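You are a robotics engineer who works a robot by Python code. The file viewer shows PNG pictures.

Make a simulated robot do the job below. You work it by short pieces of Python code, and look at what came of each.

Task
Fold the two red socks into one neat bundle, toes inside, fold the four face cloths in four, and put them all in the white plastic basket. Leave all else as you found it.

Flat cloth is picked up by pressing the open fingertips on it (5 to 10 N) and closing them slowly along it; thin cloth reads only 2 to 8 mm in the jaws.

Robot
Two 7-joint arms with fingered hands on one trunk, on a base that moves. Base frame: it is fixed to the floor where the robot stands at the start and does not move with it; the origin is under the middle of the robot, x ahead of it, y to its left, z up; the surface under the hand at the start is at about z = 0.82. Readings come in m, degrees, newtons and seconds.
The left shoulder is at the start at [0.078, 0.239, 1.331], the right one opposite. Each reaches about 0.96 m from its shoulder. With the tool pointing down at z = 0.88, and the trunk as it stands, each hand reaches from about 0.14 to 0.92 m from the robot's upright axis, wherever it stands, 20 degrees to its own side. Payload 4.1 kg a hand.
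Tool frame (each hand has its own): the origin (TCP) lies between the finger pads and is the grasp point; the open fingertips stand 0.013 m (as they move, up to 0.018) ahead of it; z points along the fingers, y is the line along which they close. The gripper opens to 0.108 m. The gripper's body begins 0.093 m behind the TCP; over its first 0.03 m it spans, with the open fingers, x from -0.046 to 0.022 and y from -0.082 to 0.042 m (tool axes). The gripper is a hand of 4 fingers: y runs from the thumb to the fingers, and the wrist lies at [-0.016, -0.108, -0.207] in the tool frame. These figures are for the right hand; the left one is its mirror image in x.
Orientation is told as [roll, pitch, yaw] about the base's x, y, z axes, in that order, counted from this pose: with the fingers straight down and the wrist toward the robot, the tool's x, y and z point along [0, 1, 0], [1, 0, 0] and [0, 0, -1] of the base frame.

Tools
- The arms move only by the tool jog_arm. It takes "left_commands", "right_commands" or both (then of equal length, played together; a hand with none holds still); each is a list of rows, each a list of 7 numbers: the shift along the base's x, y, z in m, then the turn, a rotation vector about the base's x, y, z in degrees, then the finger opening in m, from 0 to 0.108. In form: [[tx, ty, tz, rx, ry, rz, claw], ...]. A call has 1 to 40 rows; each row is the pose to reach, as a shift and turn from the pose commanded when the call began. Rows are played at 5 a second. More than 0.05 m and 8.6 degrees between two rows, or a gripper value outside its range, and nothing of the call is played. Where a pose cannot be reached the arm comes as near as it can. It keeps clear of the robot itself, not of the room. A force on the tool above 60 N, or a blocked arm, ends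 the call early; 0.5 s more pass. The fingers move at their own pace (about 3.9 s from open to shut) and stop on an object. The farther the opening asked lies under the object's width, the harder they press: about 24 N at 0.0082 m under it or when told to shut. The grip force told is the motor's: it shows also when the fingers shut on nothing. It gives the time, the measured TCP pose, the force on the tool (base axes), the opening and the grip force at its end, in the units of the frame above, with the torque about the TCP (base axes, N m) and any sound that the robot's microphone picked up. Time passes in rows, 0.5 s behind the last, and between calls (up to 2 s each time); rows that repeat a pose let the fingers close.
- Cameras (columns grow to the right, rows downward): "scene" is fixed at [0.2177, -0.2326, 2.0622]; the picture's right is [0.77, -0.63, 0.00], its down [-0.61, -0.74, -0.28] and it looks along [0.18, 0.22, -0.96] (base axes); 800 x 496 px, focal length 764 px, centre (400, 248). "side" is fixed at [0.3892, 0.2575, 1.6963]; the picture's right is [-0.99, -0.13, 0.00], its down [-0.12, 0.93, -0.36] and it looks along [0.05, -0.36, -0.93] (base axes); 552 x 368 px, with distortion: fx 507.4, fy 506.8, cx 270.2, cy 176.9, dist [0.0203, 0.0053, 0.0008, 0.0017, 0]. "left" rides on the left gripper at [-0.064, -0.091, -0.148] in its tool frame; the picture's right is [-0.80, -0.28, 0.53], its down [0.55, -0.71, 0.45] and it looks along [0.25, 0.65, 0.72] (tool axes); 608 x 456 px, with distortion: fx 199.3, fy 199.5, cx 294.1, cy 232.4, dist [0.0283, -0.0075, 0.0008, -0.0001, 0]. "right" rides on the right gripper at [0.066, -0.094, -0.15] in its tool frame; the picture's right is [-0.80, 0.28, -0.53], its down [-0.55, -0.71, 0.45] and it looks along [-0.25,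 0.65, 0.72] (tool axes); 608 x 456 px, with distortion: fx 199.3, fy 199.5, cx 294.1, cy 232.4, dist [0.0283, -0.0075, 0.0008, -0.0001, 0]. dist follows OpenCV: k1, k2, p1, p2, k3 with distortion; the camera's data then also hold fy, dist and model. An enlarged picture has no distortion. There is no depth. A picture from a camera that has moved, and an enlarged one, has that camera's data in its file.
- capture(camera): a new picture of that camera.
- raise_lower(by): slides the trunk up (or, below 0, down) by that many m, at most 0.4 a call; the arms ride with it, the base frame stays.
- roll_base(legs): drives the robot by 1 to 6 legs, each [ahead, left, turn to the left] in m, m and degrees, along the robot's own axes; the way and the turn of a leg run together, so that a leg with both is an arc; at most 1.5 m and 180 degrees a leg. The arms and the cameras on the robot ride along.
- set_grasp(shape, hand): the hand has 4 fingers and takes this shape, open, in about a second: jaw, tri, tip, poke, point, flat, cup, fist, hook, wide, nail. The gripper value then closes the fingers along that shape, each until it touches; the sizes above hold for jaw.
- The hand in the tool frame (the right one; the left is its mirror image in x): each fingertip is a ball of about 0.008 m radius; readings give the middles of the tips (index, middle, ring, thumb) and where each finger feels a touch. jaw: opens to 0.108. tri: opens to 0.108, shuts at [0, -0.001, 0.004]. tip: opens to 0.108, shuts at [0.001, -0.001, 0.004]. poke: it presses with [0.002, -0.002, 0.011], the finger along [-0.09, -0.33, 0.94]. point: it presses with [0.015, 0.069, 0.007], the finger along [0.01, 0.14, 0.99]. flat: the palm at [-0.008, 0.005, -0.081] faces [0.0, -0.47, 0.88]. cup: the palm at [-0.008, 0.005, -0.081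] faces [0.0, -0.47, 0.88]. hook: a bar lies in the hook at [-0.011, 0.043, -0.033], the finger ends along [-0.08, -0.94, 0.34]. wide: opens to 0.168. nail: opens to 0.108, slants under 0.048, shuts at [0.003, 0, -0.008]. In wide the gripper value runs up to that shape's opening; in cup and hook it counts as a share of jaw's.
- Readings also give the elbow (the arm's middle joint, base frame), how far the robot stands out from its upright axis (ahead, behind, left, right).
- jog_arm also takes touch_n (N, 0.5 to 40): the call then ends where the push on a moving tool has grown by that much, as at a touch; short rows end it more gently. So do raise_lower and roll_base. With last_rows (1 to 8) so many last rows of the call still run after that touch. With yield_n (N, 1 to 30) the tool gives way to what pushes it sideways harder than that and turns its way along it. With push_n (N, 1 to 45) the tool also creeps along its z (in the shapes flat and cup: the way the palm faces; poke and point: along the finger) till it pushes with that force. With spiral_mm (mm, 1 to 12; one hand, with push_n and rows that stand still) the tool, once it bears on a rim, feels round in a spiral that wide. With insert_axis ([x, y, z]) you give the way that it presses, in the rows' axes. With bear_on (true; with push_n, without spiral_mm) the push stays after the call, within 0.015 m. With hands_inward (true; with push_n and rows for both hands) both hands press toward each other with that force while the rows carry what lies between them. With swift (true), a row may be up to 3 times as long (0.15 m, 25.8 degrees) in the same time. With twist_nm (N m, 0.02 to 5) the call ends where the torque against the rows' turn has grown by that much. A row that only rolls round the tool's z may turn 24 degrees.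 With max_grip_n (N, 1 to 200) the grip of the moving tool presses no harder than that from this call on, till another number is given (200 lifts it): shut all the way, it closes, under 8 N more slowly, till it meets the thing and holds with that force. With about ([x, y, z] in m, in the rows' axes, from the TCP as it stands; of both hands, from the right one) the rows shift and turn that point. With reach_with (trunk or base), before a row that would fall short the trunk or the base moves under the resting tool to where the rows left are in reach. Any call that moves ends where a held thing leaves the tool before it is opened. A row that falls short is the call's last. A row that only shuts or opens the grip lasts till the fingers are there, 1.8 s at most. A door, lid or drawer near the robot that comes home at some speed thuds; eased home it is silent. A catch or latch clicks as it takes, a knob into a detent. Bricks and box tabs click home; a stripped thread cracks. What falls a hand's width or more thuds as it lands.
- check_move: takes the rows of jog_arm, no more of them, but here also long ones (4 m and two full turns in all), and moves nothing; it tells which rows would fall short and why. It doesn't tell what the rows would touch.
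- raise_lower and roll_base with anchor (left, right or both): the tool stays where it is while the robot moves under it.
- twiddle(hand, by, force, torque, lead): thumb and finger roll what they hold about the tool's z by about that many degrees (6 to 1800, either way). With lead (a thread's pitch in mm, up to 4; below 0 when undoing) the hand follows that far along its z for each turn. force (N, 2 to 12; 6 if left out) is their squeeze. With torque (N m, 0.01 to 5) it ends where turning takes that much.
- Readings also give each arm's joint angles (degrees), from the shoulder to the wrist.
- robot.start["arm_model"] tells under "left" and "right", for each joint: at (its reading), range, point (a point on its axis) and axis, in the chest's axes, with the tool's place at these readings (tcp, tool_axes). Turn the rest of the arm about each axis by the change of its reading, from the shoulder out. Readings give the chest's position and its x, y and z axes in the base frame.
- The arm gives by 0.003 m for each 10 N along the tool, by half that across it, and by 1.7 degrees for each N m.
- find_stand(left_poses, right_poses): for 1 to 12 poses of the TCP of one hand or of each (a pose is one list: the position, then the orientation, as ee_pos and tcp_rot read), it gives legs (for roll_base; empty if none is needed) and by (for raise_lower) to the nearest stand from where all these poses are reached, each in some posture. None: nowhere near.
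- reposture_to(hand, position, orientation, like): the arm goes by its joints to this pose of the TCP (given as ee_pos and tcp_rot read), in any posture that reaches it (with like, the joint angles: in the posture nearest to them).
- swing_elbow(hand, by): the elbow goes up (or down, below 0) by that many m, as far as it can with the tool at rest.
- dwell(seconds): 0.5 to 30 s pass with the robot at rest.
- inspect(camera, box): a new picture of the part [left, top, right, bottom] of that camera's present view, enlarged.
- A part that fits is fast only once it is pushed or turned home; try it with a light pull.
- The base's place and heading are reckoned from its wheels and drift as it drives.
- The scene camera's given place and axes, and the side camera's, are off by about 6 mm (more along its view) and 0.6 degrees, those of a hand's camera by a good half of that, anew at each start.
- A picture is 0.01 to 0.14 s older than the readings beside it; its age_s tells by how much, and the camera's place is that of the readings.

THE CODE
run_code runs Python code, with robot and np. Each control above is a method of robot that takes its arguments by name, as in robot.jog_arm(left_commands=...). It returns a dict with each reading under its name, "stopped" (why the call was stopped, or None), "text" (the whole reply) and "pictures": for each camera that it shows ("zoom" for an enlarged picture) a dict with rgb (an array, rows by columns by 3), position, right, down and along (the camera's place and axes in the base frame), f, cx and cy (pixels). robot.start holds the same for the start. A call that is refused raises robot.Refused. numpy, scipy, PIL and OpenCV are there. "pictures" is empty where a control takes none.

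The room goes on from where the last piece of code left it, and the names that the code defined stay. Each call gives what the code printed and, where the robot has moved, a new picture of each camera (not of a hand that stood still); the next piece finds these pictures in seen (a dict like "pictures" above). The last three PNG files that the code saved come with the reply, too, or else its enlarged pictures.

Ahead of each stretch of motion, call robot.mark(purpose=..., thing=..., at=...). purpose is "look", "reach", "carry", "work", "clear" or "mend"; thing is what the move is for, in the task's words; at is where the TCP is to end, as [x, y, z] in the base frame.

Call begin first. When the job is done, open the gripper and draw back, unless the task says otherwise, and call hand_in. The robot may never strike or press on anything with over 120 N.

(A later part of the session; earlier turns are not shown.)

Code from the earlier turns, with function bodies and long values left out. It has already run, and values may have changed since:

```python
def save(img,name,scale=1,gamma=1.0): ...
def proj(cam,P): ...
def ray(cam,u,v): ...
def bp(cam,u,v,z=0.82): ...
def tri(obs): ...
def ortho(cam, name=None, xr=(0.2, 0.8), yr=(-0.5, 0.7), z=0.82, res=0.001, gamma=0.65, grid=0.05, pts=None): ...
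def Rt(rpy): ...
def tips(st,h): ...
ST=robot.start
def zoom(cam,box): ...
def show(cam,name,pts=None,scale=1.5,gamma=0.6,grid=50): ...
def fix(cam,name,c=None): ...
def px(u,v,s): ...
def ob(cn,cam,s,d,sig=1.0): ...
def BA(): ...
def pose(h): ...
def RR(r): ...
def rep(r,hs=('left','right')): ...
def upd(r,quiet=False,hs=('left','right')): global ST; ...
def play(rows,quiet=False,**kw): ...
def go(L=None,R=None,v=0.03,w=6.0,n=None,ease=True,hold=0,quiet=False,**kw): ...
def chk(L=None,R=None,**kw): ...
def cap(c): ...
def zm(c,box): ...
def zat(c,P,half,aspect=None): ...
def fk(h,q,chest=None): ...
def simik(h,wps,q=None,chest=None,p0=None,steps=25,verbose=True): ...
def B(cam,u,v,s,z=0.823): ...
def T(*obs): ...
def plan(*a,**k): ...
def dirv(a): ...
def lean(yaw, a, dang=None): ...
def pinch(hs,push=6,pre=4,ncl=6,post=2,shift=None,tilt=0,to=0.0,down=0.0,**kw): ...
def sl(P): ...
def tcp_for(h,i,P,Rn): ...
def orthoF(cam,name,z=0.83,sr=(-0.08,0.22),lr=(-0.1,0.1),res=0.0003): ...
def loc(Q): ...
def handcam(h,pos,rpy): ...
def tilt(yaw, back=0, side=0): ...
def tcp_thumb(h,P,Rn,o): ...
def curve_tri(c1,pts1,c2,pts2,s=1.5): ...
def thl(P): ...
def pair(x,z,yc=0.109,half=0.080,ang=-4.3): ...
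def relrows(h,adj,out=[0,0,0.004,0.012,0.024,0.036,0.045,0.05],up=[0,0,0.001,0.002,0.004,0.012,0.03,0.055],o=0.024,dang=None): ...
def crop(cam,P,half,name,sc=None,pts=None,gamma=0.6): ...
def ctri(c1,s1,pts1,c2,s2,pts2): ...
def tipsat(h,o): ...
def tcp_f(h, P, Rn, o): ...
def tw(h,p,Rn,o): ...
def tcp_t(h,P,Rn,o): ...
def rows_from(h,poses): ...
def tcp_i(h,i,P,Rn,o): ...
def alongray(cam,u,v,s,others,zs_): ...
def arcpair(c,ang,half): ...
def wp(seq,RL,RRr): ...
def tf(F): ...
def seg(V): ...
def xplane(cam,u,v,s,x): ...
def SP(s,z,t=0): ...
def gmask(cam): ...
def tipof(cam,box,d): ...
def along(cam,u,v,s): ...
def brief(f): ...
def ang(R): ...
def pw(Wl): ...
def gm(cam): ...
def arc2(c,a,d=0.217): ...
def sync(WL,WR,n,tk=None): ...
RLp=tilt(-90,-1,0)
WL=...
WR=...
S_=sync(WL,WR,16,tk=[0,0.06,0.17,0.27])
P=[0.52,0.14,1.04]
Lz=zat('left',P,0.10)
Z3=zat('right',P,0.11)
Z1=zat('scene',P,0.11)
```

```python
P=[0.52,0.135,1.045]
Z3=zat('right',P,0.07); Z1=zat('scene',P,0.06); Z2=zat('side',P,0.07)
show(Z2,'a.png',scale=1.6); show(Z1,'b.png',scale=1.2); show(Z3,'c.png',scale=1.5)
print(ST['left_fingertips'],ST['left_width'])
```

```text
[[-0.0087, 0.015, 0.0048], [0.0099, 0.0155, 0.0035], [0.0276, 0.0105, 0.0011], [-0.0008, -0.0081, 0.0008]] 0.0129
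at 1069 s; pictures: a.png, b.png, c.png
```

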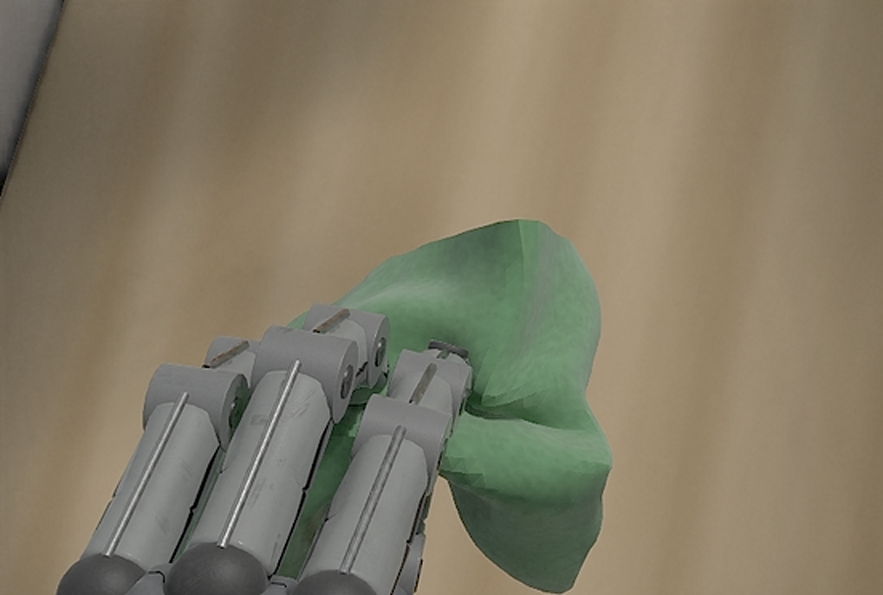

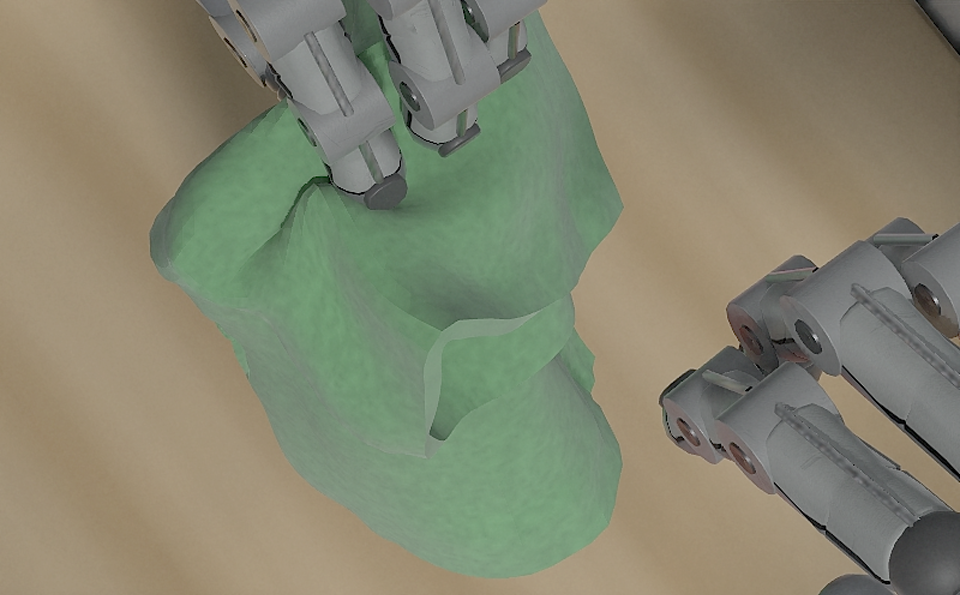

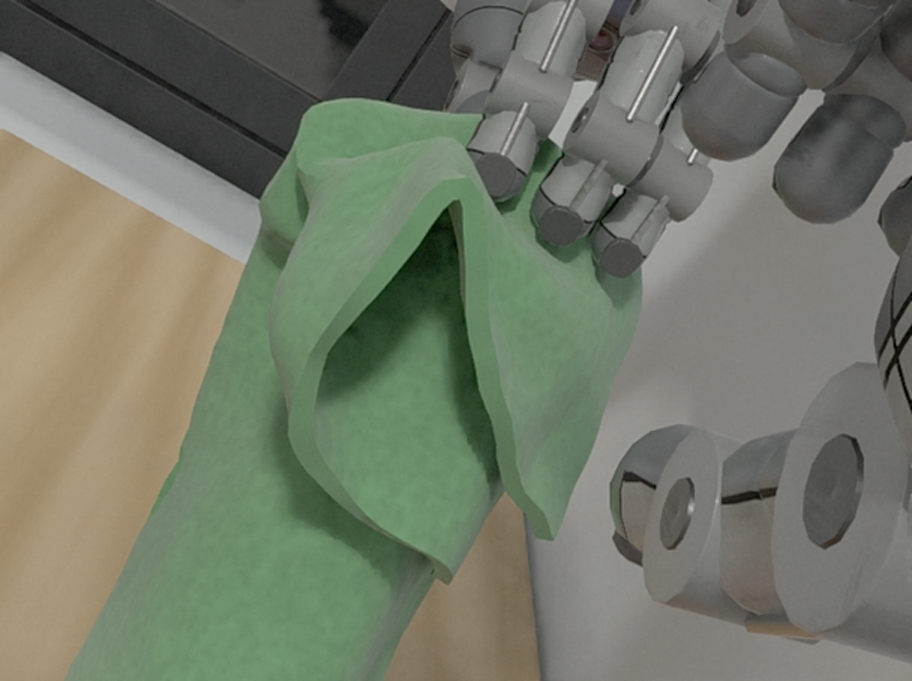

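```python
print('peak',T((Z3,459,190,1.5),(Z1,447,330,1.2),(Z2,522,221,1.6)))
print('top corner',T((Z3,546,538,1.5),(Z1,623,207,1.2)))
print('upper edge right'); ctri(Z3,1.5,[(472,250),(478,330),(497,410),(512,480),(546,538)],Z1,1.2,[(447,330),(490,325),(530,316),(572,295),(585,260),(623,207)])
print('upper edge left'); ctri(Z3,1.5,[(410,245),(360,305),(322,350),(303,400),(300,445)],Z1,1.2,[(447,330),(433,360),(430,400),(430,440),(430,457)])
print('lower edge'); ctri(Z3,1.5,[(303,450),(335,492),(365,522),(400,545),(445,575)],Z1,1.2,[(430,450),(447,438),(480,410),(520,385),(555,350),(575,320)])
print('long part tip',B(Z1,520,570,1.2,0.95),B(Z1,520,570,1.2,0.97))
print(tips(ST,'left'))
```

```text
peak (array([0.5002, 0.1216, 1.0758]), np.float64(7.5))
top corner (array([0.5648, 0.1441, 1.0147]), np.float64(1.6))
upper edge right
(472, 250) [0.51  0.123 1.066] 0.0
(478, 330) [0.52  0.125 1.053] 0.1
(497, 410) [0.533 0.127 1.04 ] 0.1
(512, 480) [0.547 0.135 1.026] 0.0
(546, 538) [0.564 0.144 1.015] 0.0
upper edge left
(410, 245) [0.499 0.125 1.061] 0.0
(360, 305) [0.497 0.124 1.046] 0.0
(322, 350) [0.496 0.122 1.036] 0.0
(303, 400) [0.499 0.126 1.025] 0.1
(300, 445) [0.505 0.133 1.014] 0.0
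lower edge
(303, 450) [0.504 0.126 1.016] 0.1
(335, 492) [0.515 0.128 1.011] 0.0
(365, 522) [0.524 0.129 1.008] 0.0
(400, 545) [0.533 0.13  1.006] 0.1
(445, 575) [0.545 0.134 1.002] 1.6
long part tip [0.5146 0.1144 0.95  ] [0.5092 0.1081 0.97  ]
[[0.5117 0.1576 1.0757]
 [0.5303 0.1583 1.077 ]
 [0.548  0.1634 1.0748]
 [0.5196 0.1755 1.0606]]
at 1069 s; pictures: none, as the robot has not moved
```

```python
WL=[([0.52,0.174,1.12],tilt(-90,-62,0),0.0),([0.52,0.178,1.16],tilt(-90,-74,0),0.0)]
WR=[([0.523,0.05,1.125],tilt(89,-64,0),0.06),([0.523,0.062,1.15],tilt(90,-78,0),0.066)]
chk(L=WL,R=WR); simik('left',[(w[0],w[1]) for w in WL]); simik('right',[(w[0],w[1]) for w in WR]+[([0.523,0.13,1.15],tilt(90,-82,0))])
print([ (j['range']) for j in robot.start['arm_model']['left']['joints']] if 'joints' in robot.start['arm_model']['left'] else robot.start['arm_model']['left'].keys())
```

```text
7 rows
every row is in reach
left fingertips at the last pose, as now bent (base frame): [[0.511, 0.169, 1.173], [0.529, 0.17, 1.173], [0.547, 0.175, 1.17], [0.519, 0.179, 1.152]]
right fingertips at the last pose, as now bent (base frame): [[0.514, 0.071, 1.177], [0.533, 0.071, 1.177], [0.551, 0.067, 1.178], [0.525, 0.058, 1.123]]
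left [0.52  0.174 1.12 ] err 0.000 q [ 16.  42. -11.  94. 141. -73. -81.] elbow [0.204 0.486 1.142] wrist [0.536 0.408 1.122]
left [0.52  0.178 1.16 ] err 0.000 q [ 15.  39.  -6.  92. 149. -76. -82.] elbow [0.201 0.47  1.126] wrist [0.536 0.407 1.113]
right [0.523 0.05  1.125] err 0.000 q [ 36.  39. -66.  93.  -1.  39.  50.] elbow [ 0.311 -0.431  1.17 ] wrist [ 0.535 -0.184  1.118]
right [0.523 0.062 1.15 ] err 0.000 q [ 33.  32. -61.  88.   3.  49.  45.] elbow [ 0.299 -0.396  1.136] wrist [ 0.539 -0.163  1.087]
right [0.523 0.13  1.15 ] err 0.000 q [ 34.  22. -62.  82.   4.  49.  42.] elbow [ 0.309 -0.334  1.116] wrist [ 0.539 -0.09   1.072]
dict_keys(['at', 'range', 'point', 'axis', 'slides', 'tcp', 'tool_axes'])
at 1069 s; pictures: scene, side
```

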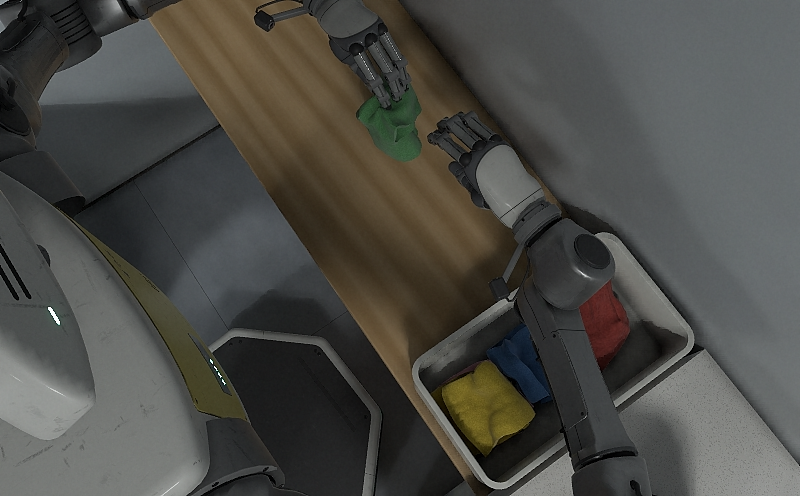

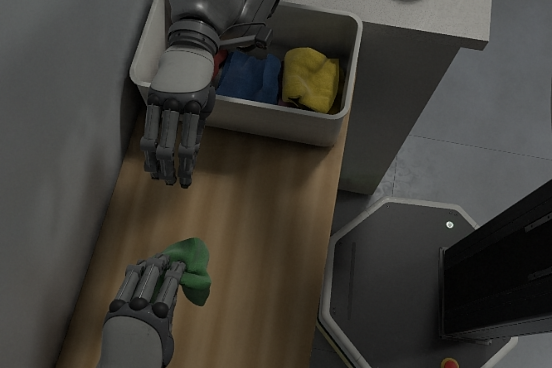

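```python
WL=[([0.52,0.192,1.12],tilt(-90,-62,0),0.0),([0.52,0.208,1.16],tilt(-90,-74,0),0.0)]
WR=[([0.523,0.07,1.128],tilt(89,-63,0),0.066),([0.523,0.092,1.152],tilt(90,-78,0),0.066)]
robot.mark(purpose='reach', thing='green face cloth end', at=[0.523,0.092,1.152])
S_=sync(WL,WR,9)
S_['right']=[(p_,R_,0.066) for p_,R_,o_ in S_['right']]
play({h:rows_from(h,S_[h]) for h in S_})
print(ST['left_fingertips'],ST['right_elbow'])
P=[0.52,0.17,1.15]
Z3=zat('right',P,0.075); Z1=zat('scene',P,0.07); Z2=zat('side',P,0.075); Lz=zat('left',P,0.09)
show(Lz,'a.png',scale=1.5); show(Z1,'b.png',scale=1.2); show(Z3,'c.png',scale=1.5)
```

```text
t 1071.5 stopped: None
  left [0.5202, 0.209, 1.16] [-0.6, -74.1, -89.4] F [-1.0, 0.7, 0.6] w 0.0129 g 13.7 q [13.9, 37.0, 0.5, 90.6, 147.1, -81.2, -78.3]
  right [0.5224, 0.092, 1.1524] [-1.1, -77.5, 90.8] F [-2.9, 2.1, -0.7] w 0.0651 g 0.0 q [32.7, 28.6, -60.6, 88.3, 0.8, 45.8, 46.0]
  | left joints allow a turn about the tool's z of: [110.0, -270.0]
  | right joints allow a turn about the tool's z of: [200.0, -360.0]
[[-0.0101, 0.0151, 0.0054], [0.0099, 0.0148, 0.0043], [0.0273, 0.0099, 0.0003], [-0.0008, -0.0081, 0.0008]] [0.3, -0.377, 1.126]
at 1072 s; pictures: scene, right, left, side, a.png, b.png, c.png
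```

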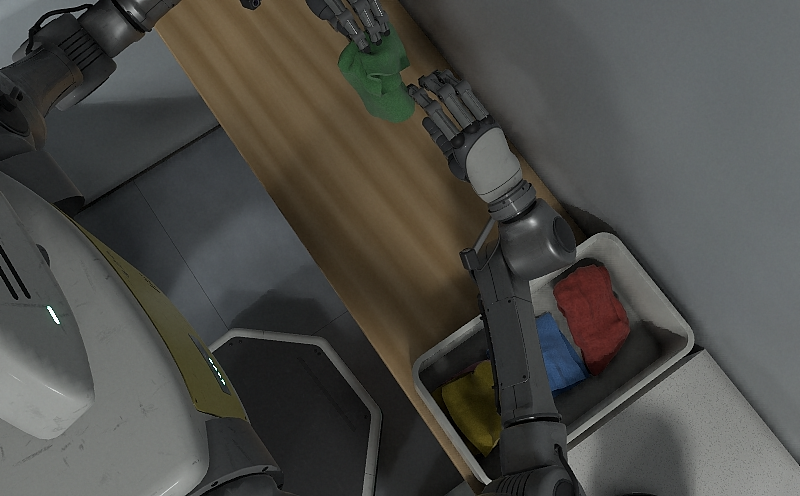

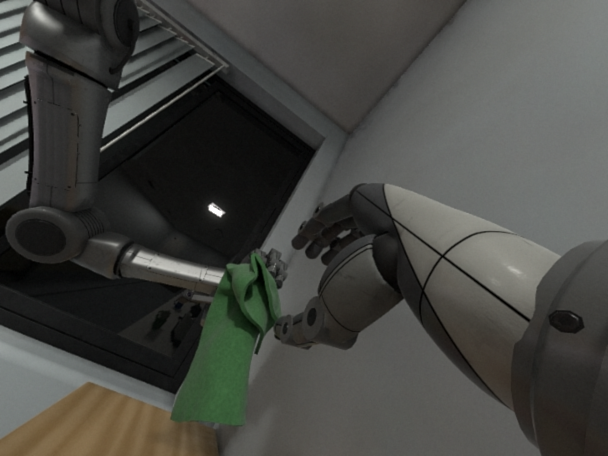

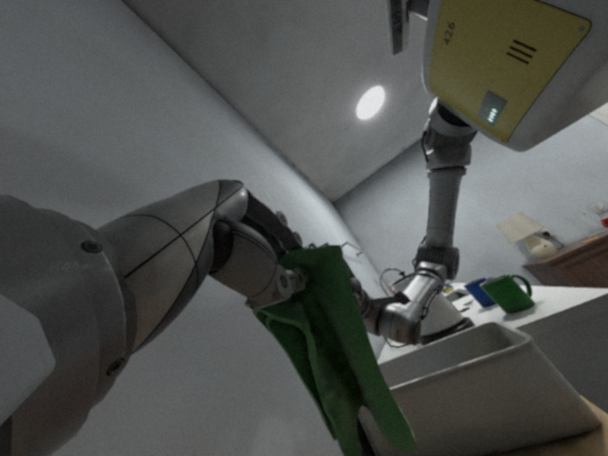

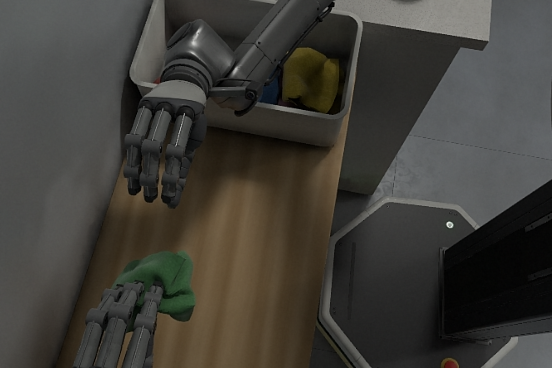

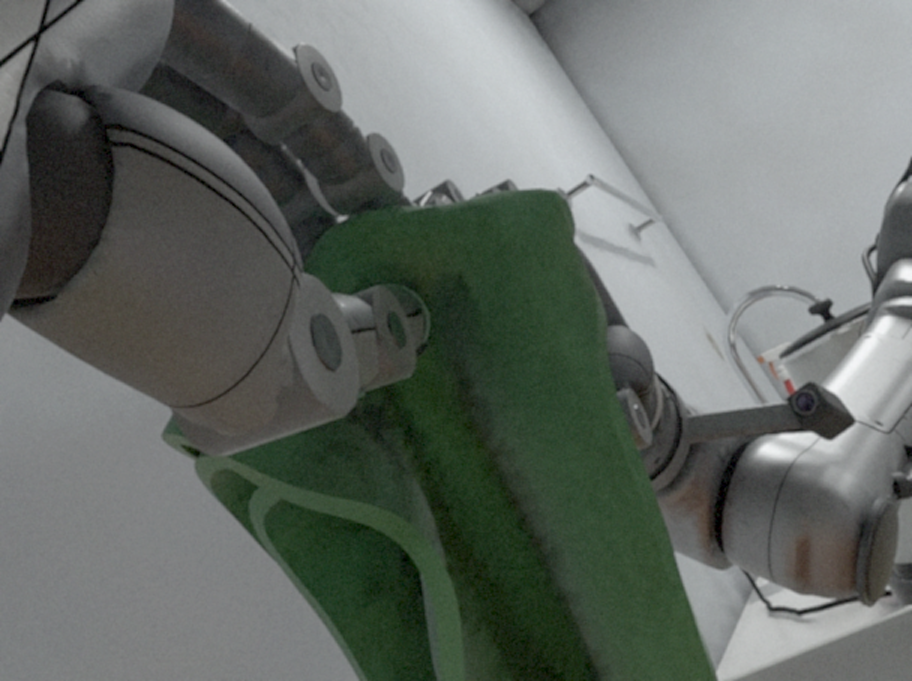

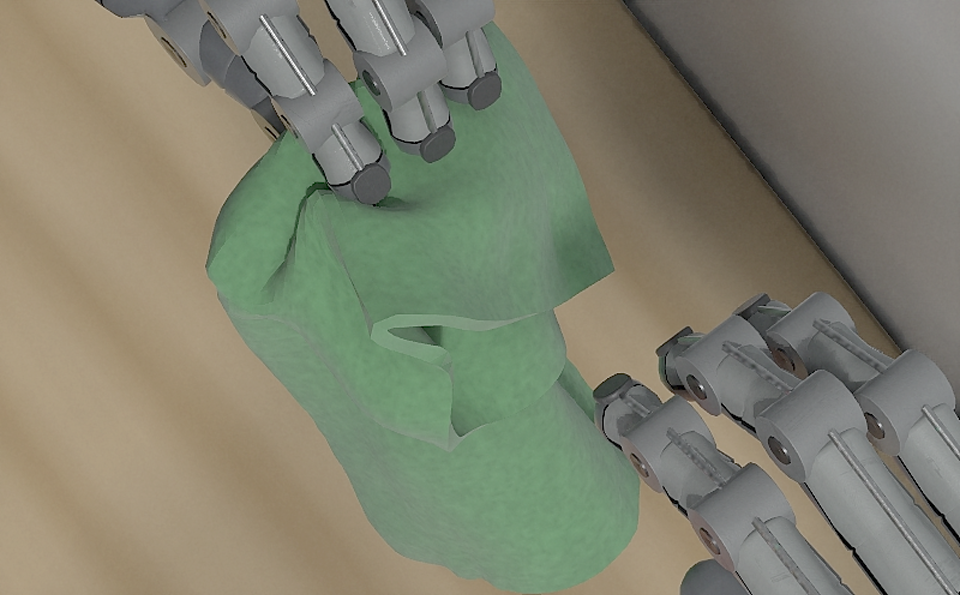

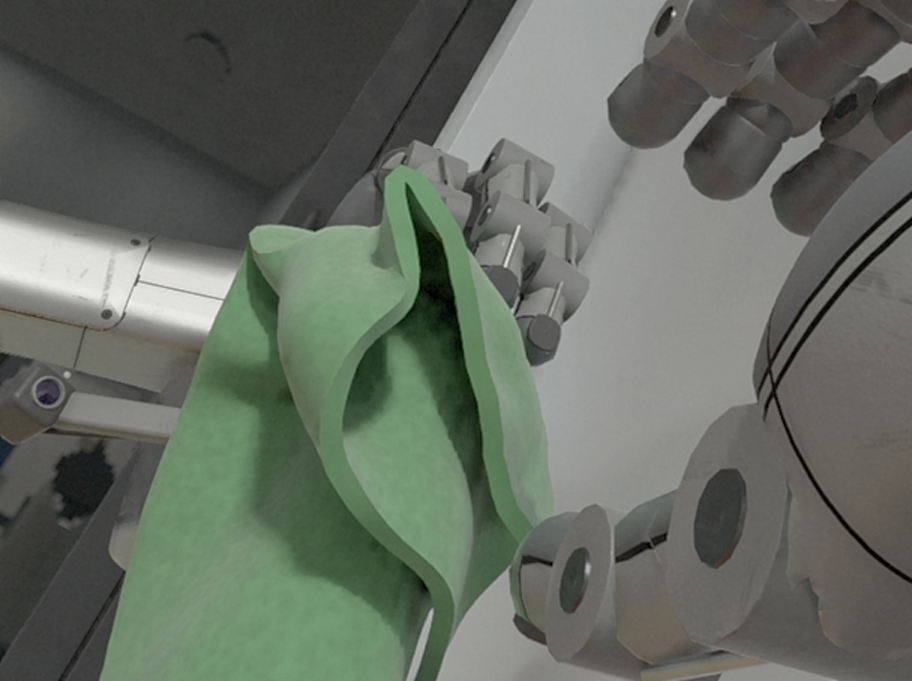

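```python
print('peak',T((Z3,403,177,1.5),(Z1,380,330,1.2)))
print('upper right'); U1=ctri(Z3,1.5,[(440,225),(462,280),(475,350),(490,420),(505,490),(530,530)],Z1,1.2,[(380,328),(420,321),(480,325),(520,318),(555,308),(585,288),(614,270)])
print('upper left'); U2=ctri(Z3,1.5,[(400,230),(412,285),(385,325),(350,365),(333,410),(330,450)],Z1,1.2,[(378,335),(410,346),(440,357),(446,385),(450,420),(452,448)])
print('lower'); U3=ctri(Z3,1.5,[(335,470),(365,512),(400,545),(432,580),(445,610)],Z1,1.2,[(452,445),(470,430),(510,415),(545,392),(566,365),(560,330)])
print(tips(ST,'left')); print(tips(ST,'right'))
Z3b=zat('right',[0.52,0.17,1.10],0.12); show(Z3b,'c.png',scale=1.5); show(Z2,'a.png',scale=1.6)
```

```text
peak (array([0.4901, 0.1666, 1.1737]), np.float64(3.2))
upper right
(440, 225) [0.503 0.162 1.168] 0.2
(462, 280) [0.512 0.16  1.159] 0.2
(475, 350) [0.522 0.161 1.149] 0.0
(490, 420) [0.532 0.163 1.138] 0.0
(505, 490) [0.543 0.165 1.128] 0.1
(530, 530) [0.553 0.167 1.123] 0.1
upper left
(400, 230) [0.493 0.146 1.158] 0.0
(412, 285) [0.503 0.161 1.153] 2.4
(385, 325) [0.502 0.161 1.144] 0.0
(350, 365) [0.503 0.177 1.136] 0.0
(333, 410) [0.506 0.181 1.127] 0.0
(330, 450) [0.51  0.182 1.12 ] 0.0
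lower
(335, 470) [0.507 0.158 1.115] 0.0
(365, 512) [0.516 0.158 1.111] 0.2
(400, 545) [0.525 0.158 1.109] 0.0
(432, 580) [0.535 0.16  1.106] 0.1
(445, 610) [0.541 0.163 1.103] 0.0
[[0.5101 0.1997 1.1731]
 [0.5301 0.2008 1.173 ]
 [0.5475 0.206  1.1694]
 [0.5194 0.2104 1.152 ]]
[[0.513  0.1045 1.1909]
 [0.5315 0.105  1.1905]
 [0.5505 0.101  1.1929]
 [0.5265 0.0857 1.1118]]
at 1072 s; pictures: c.png, a.png
```

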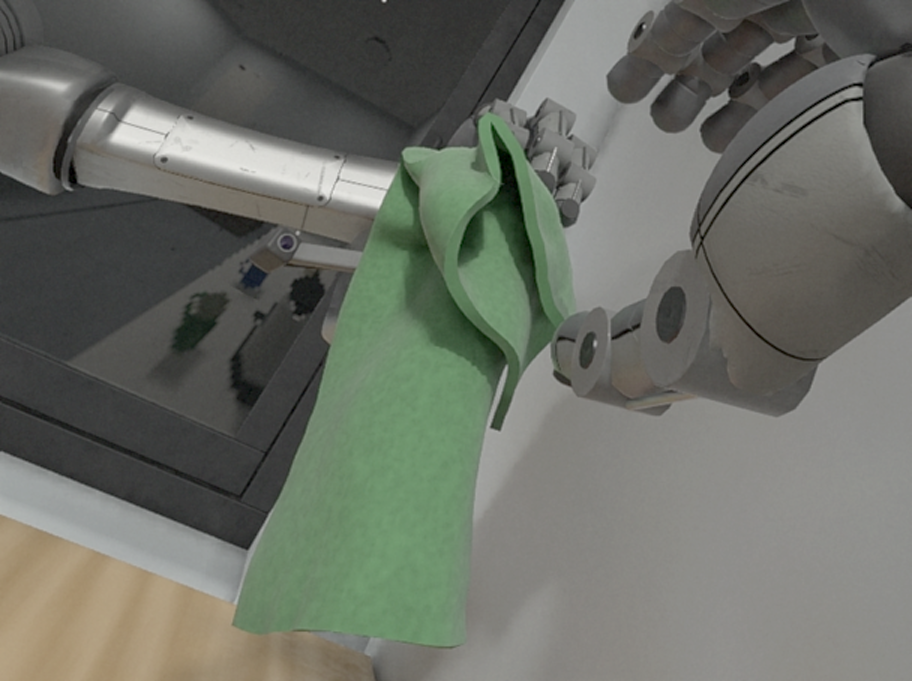

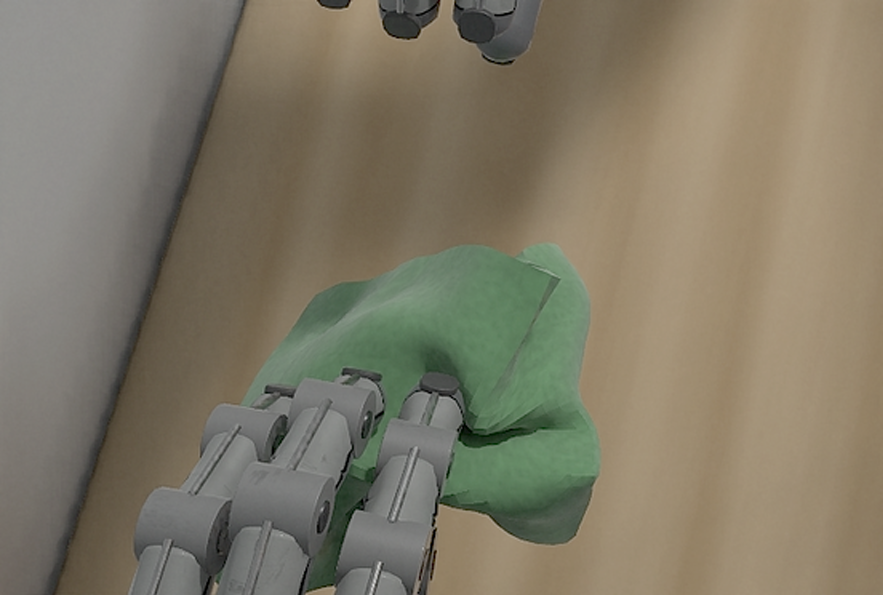

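```python
WL=[([0.53,0.255,1.06],tilt(-90,-58,0),0.0),([0.542,0.268,0.975],tilt(-90,-48,0),0.0),([0.548,0.21,0.94],tilt(-90,-44,0),0.0),([0.55,0.125,0.928],tilt(-90,-42,0),0.0)]
WR=[([0.53,0.05,1.14],tilt(85,-58,0),0.05),([0.538,0.01,1.115],tilt(77,-38,0),0.04),([0.542,-0.008,1.10],tilt(72,-28,0),0.04),([0.543,-0.012,1.093],tilt(70,-25,0),0.04)]
chk(L=WL,R=WR); simik('right',[(w[0],w[1]) for w in WR]); simik('left',[(w[0],w[1]) for w in WL]+[([0.51,0.15,0.84],tilt(-90,-15,0))])
```

```text
14 rows
every row is in reach
left fingertips at the last pose, as now bent (base frame): [[0.54, 0.11, 0.934], [0.559, 0.11, 0.935], [0.577, 0.117, 0.935], [0.549, 0.129, 0.922]]
right fingertips at the last pose, as now bent (base frame): [[0.548, 0.026, 1.107], [0.566, 0.019, 1.107], [0.582, 0.012, 1.111], [0.535, -0.048, 1.073]]
right [0.53 0.05 1.14] err 0.000 q [ 38.  42. -65.  99.  -4.  28.  55.] elbow [ 0.315 -0.445  1.187] wrist [ 0.526 -0.183  1.158]
right [0.538 0.01  1.115] err 0.000 q [ 49.  53. -78. 108.  -8.   9.  67.] elbow [ 0.339 -0.488  1.271] wrist [ 0.506 -0.201  1.211]
right [ 0.542 -0.008  1.1  ] err 0.000 q [ 59.  56. -89. 112.  -7.  -2.  73.] elbow [ 0.361 -0.49   1.325] wrist [ 0.498 -0.196  1.232]
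right [ 0.543 -0.012  1.093] err 0.000 q [ 62.  56. -93. 113.  -6.  -5.  74.] elbow [ 0.368 -0.487  1.338] wrist [ 0.495 -0.192  1.235]
left [0.53  0.255 1.06 ] err 0.000 q [ 17.  40.  -4.  79. 136. -89. -85.] elbow [0.209 0.479 1.137] wrist [0.546 0.488 1.078]
left [0.542 0.268 0.975] err 0.000 q [ 21.  39.  -9.  69. 125. -90. -93.] elbow [0.233 0.465 1.138] wrist [0.558 0.494 1.033]
left [0.548 0.21  0.94 ] err 0.000 q [ 21.  34. -14.  71. 119. -83. -92.] elbow [0.238 0.439 1.121] wrist [0.564 0.432 1.014]
left [0.55  0.125 0.928] err 0.000 q [ 21.  29. -19.  78. 113. -74. -87.] elbow [0.242 0.407 1.103] wrist [0.566 0.344 1.009]
left [0.51 0.15 0.84] err 0.000 q [ 18.  34. -34.  90.  86. -63. -71.] elbow [0.218 0.43  1.105] wrist [0.526 0.308 1.012]
at 1072 s; pictures: scene, side
```

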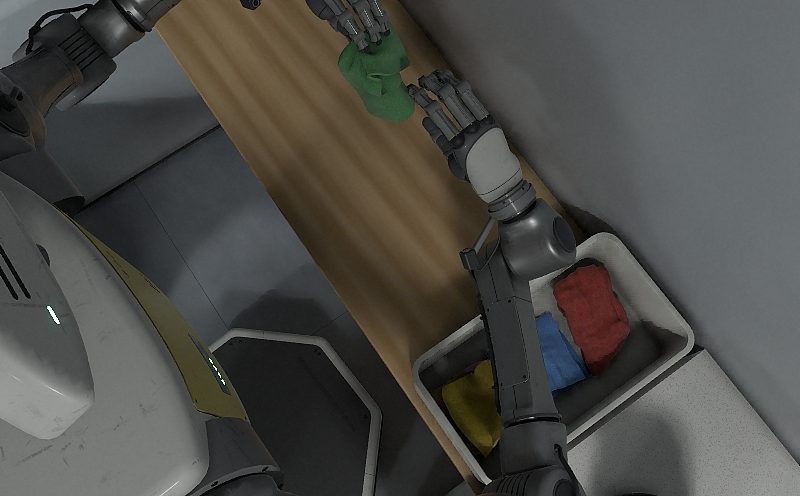

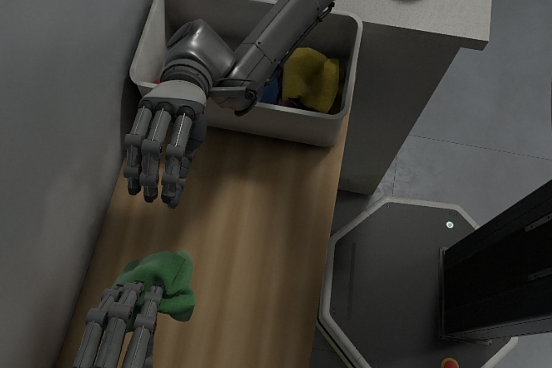

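```python
WR=[([0.53,0.072,1.14],tilt(85,-58,0),0.04),([0.538,0.025,1.115],tilt(77,-38,0),0.04),([0.542,-0.003,1.10],tilt(72,-28,0),0.04),([0.543,-0.012,1.093],tilt(70,-25,0),0.04)]
robot.mark(purpose='mend', thing='green face cloth', at=[0.55,0.125,0.928])
S_=sync(WL,WR,20,tk=[0,0.10,0.19,0.28,0.39])
S_['right']=[(p_,R_,0.04) for p_,R_,o_ in S_['right']]
play({h:rows_from(h,S_[h]) for h in S_})
P=[0.55,0.13,0.87]
Z3=zat('right',P,0.10); Z1=zat('scene',P,0.12); Lz=zat('left',[0.55,0.17,0.86],0.09)
show(Lz,'a.png',scale=1.5); show(Z1,'b.png',scale=1.2); show(Z3,'c.png',scale=1.5)
```

```text
t 1076.7 stopped: None
  left [0.5496, 0.1232, 0.9284] [0.4, -42.2, -90.4] F [0.6, 1.1, 1.1] w 0.007 g 14.4 q [20.2, 28.7, -18.1, 79.1, 111.8, -74.5, -87.0]
  right [0.5437, -0.0122, 1.0929] [0.0, -25.2, 70.1] F [-1.6, 1.5, 1.5] w 0.0388 g 0.2 q [61.4, 56.6, -92.3, 114.1, -5.1, -5.8, 73.0]
  | left joints allow a turn about the tool's z of: [110.0, -180.0]
  | right joints allow a turn about the tool's z of: [140.0, -290.0]
at 1077 s; pictures: scene, right, left, side, a.png, b.png, c.png
```

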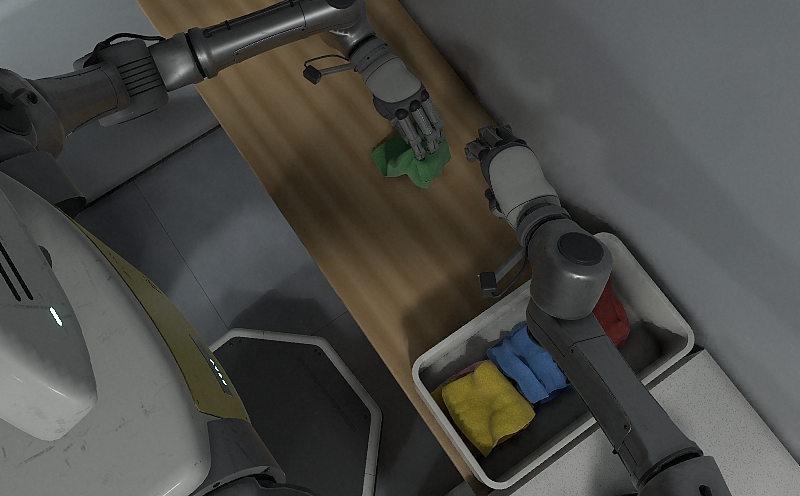

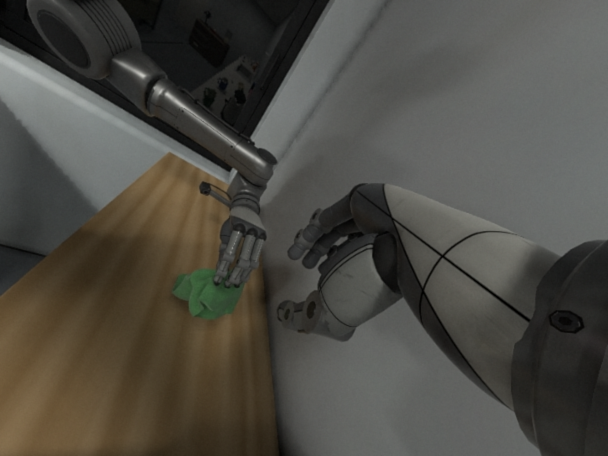

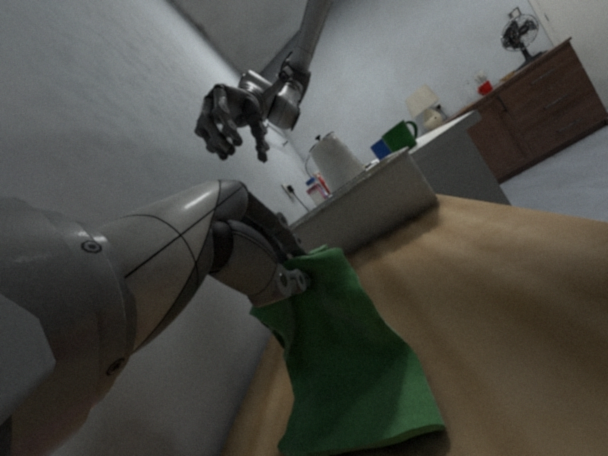

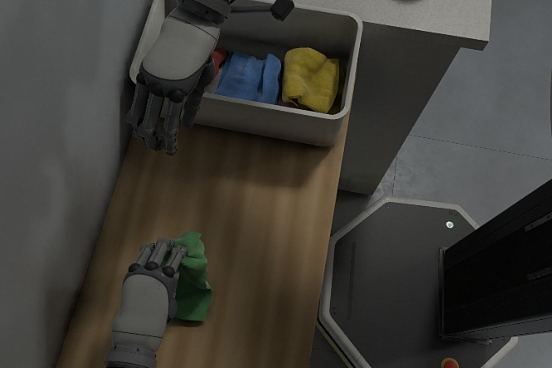

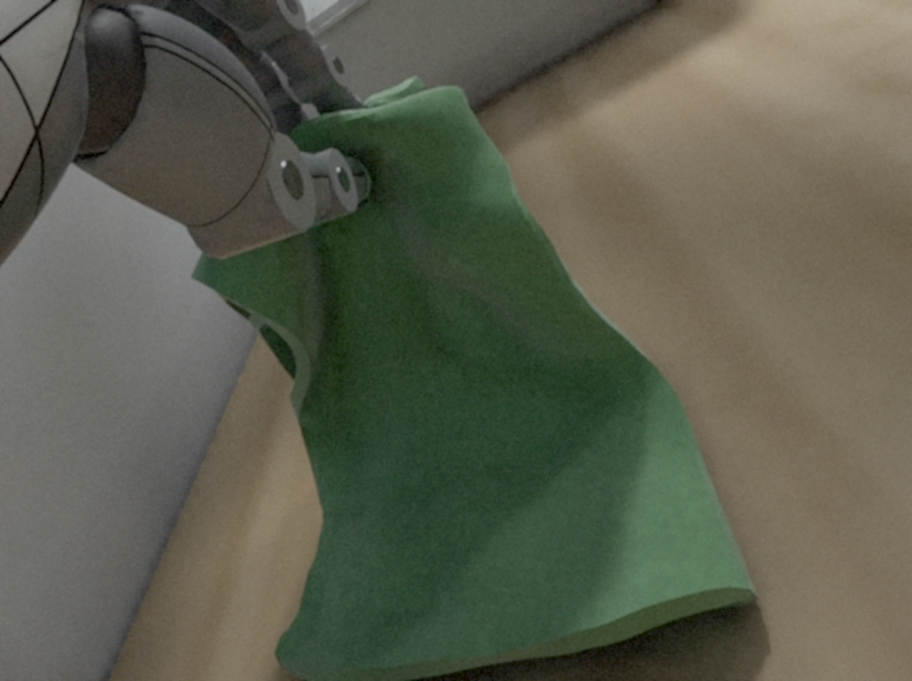

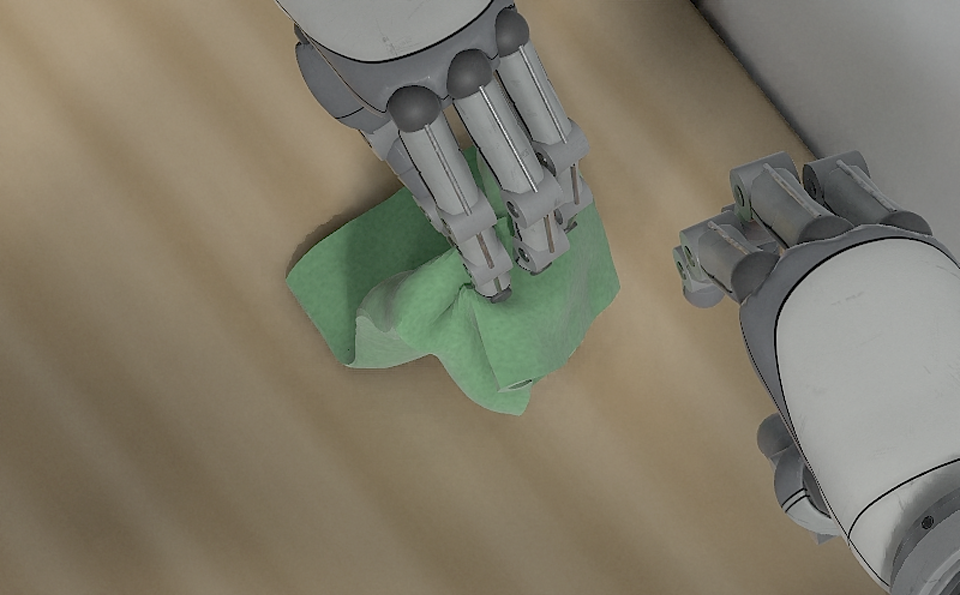

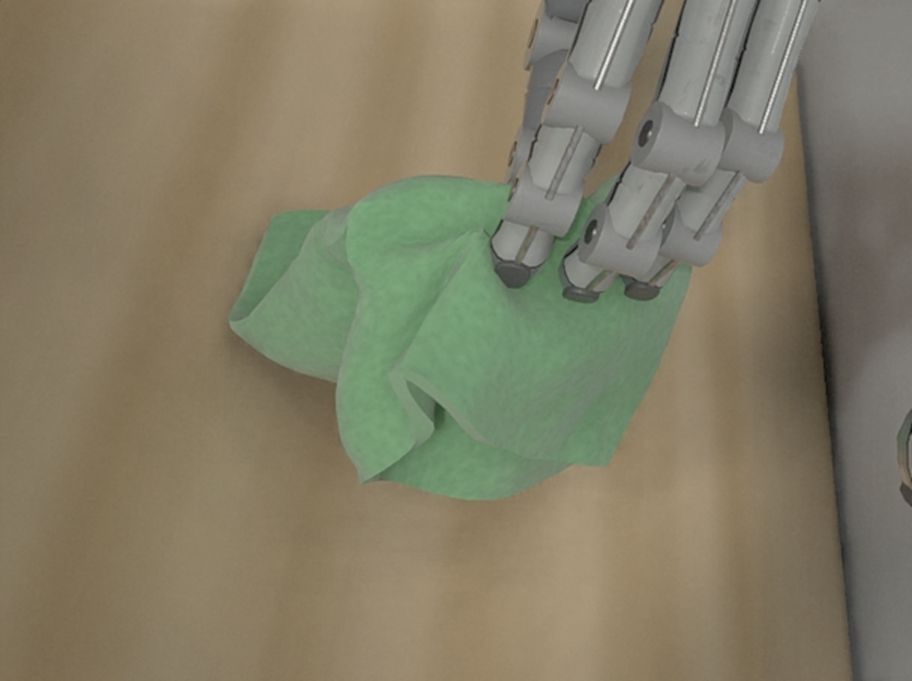

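```python
WL=[([0.542,0.103,0.90],tilt(-90,-35,0),0.0),([0.522,0.09,0.872],tilt(-90,-26,0),0.0),([0.503,0.098,0.852],tilt(-90,-16,0),0.0),([0.495,0.125,0.845],tilt(-90,-8,0),0.0)]
robot.mark(purpose='mend', thing='green face cloth', at=[0.495,0.125,0.845])
S_=sync(WL,None,11)
play({h:rows_from(h,S_[h]) for h in S_})
P=[0.51,0.12,0.84]
Z3=zat('right',P,0.12); Z1=zat('scene',P,0.14); Lz=zat('left',[0.51,0.15,0.83],0.12)
show(Lz,'a.png',scale=1.5); show(Z1,'b.png',scale=1.2); show(Z3,'c.png',scale=1.5)
```

```text
t 1079.4 stopped: None
  left [0.4947, 0.1253, 0.8462] [-0.1, -7.8, -90.0] F [0.2, -1.1, 2.8] w 0.0059 g 14.0 q [17.9, 33.9, -39.1, 98.1, 73.9, -61.8, -57.7]
  | left joints allow a turn about the tool's z of: [120.0, -100.0]
at 1079 s; pictures: scene, left, side, a.png, b.png, c.png
```

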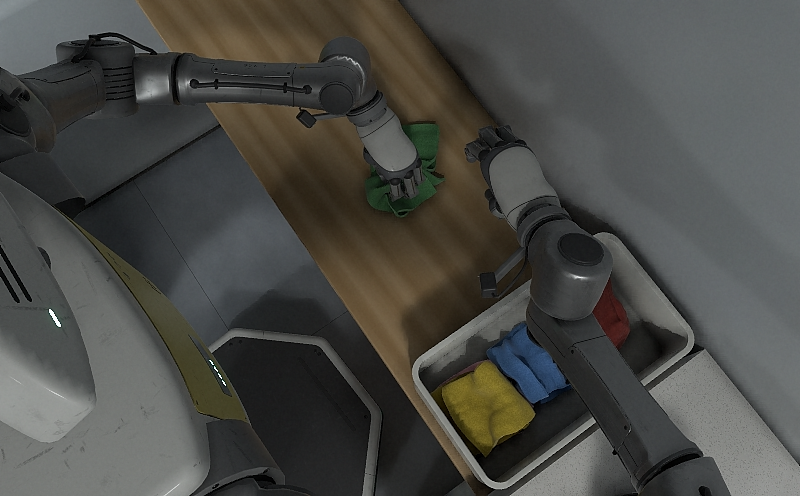

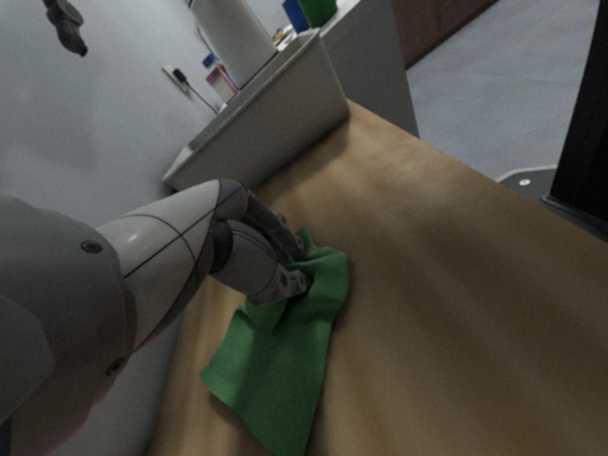

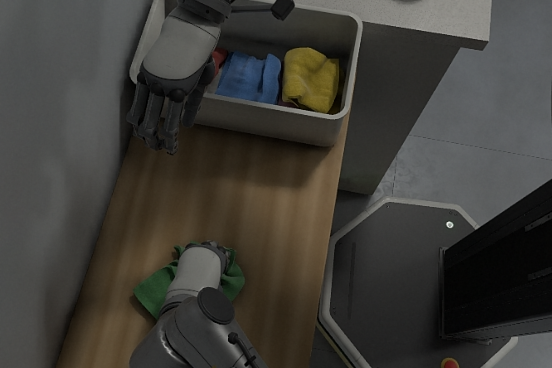

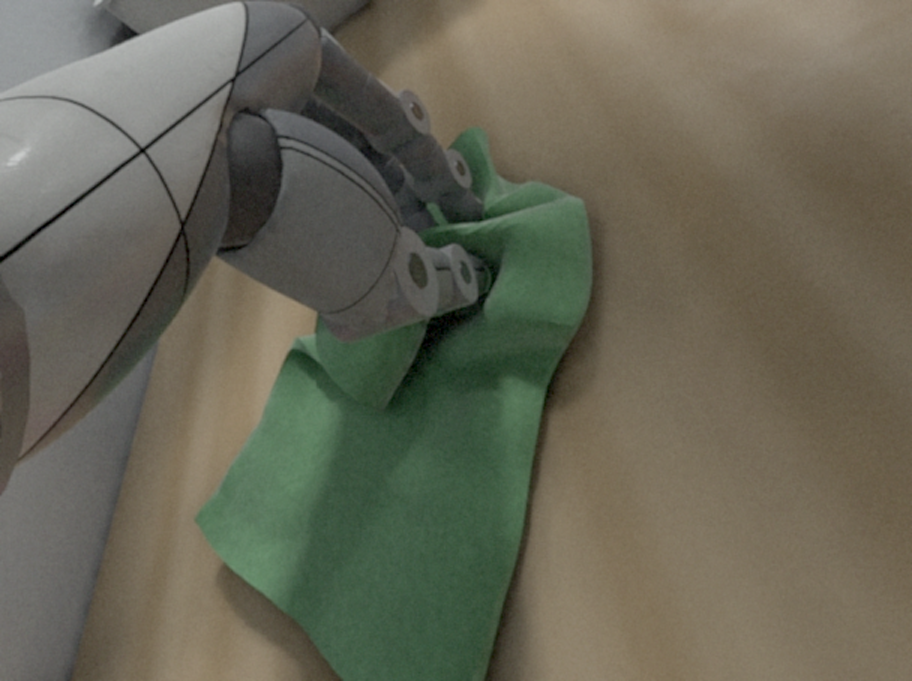

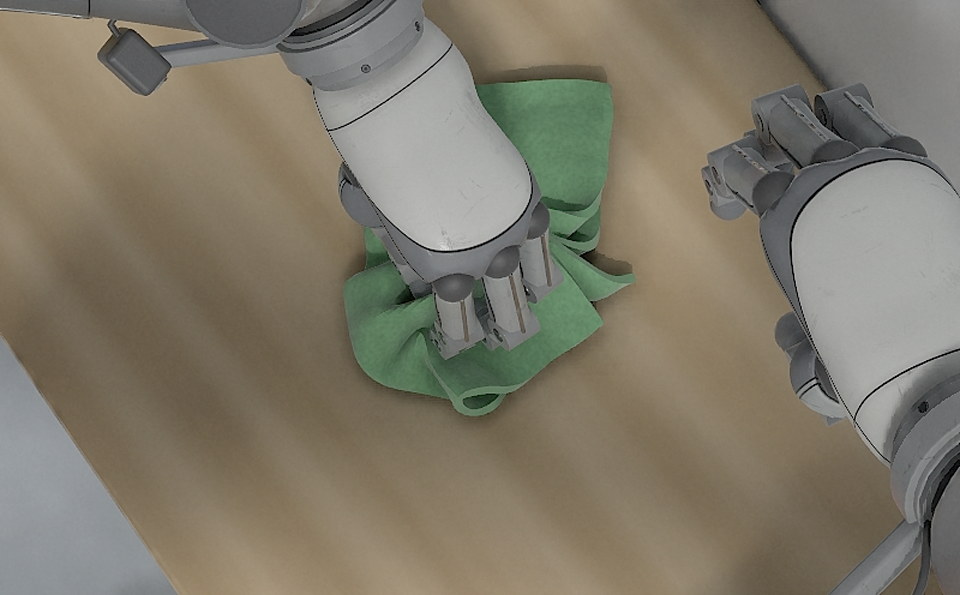

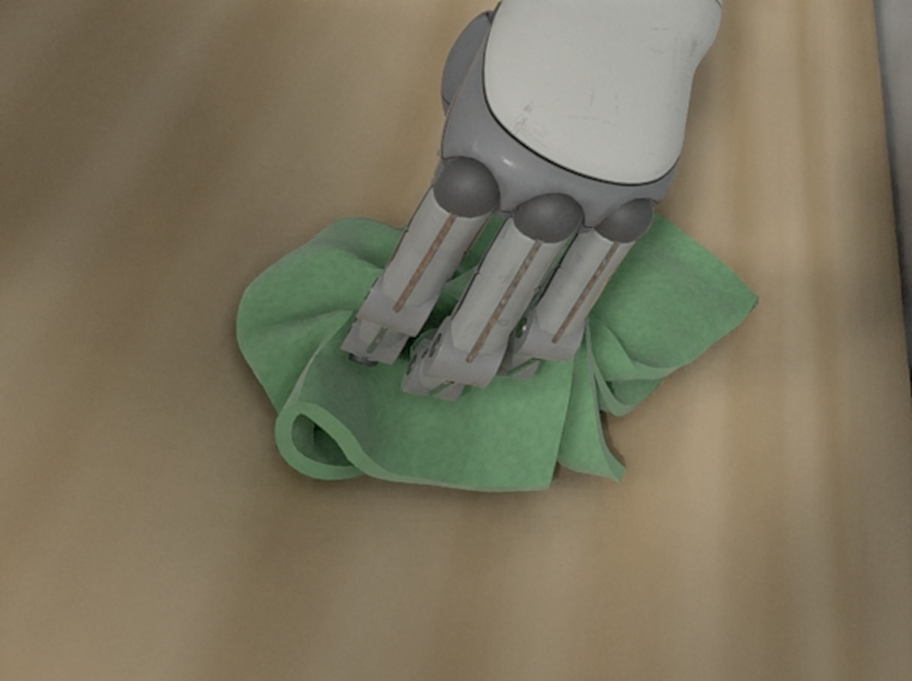

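```python
p,Rn=pose('left')
robot.mark(purpose='clear', thing='green face cloth', at=[0.53,0.27,0.97])
poses=[]
for k in range(1,13):
    s=k/12; poses.append((p+np.array([0.002*s,0.0,-0.006*s]),tilt(-90-12*s,-8+7*s,0),0.006+0.064*s))
pe=poses[-1][0]; Re=poses[-1][1]
poses+=[(pe,Re,0.07),(pe+[0,0.001,0.008],Re,0.07),(pe+[0.002,0.012,0.035],Re,0.07),(pe+[0.008,0.04,0.07],tilt(-100,-3,0),0.07),(pe+[0.016,0.08,0.098],tilt(-96,-5,0),0.07),(pe+[0.024,0.12,0.115],tilt(-92,-6,0),0.07),(pe+[0.028,0.145,0.122],tilt(-90,-6,0),0.07)]
play({'left':rows_from('left',poses)},max_grip_n=200)
P=[0.52,0.14,0.83]
Z3=zat('right',P,0.14); Z1=zat('scene',P,0.13); Z2=zat('side',P,0.13)
show(Z2,'a.png',scale=1.6); show(Z1,'b.png',scale=1.2); show(Z3,'c.png',scale=1.5)
```

```text
t 1083.7 stopped: None
  left [0.5248, 0.2712, 0.9605] [-0.1, -6.0, -90.0] F [0.2, -0.4, 1.2] w 0.0693 g 0.1 q [20.0, 51.1, -27.0, 103.7, 91.4, -72.0, -60.8]
  | left joints allow a turn about the tool's z of: [150.0, -180.0]
at 1084 s; pictures: scene, left, side, a.png, b.png, c.png
```

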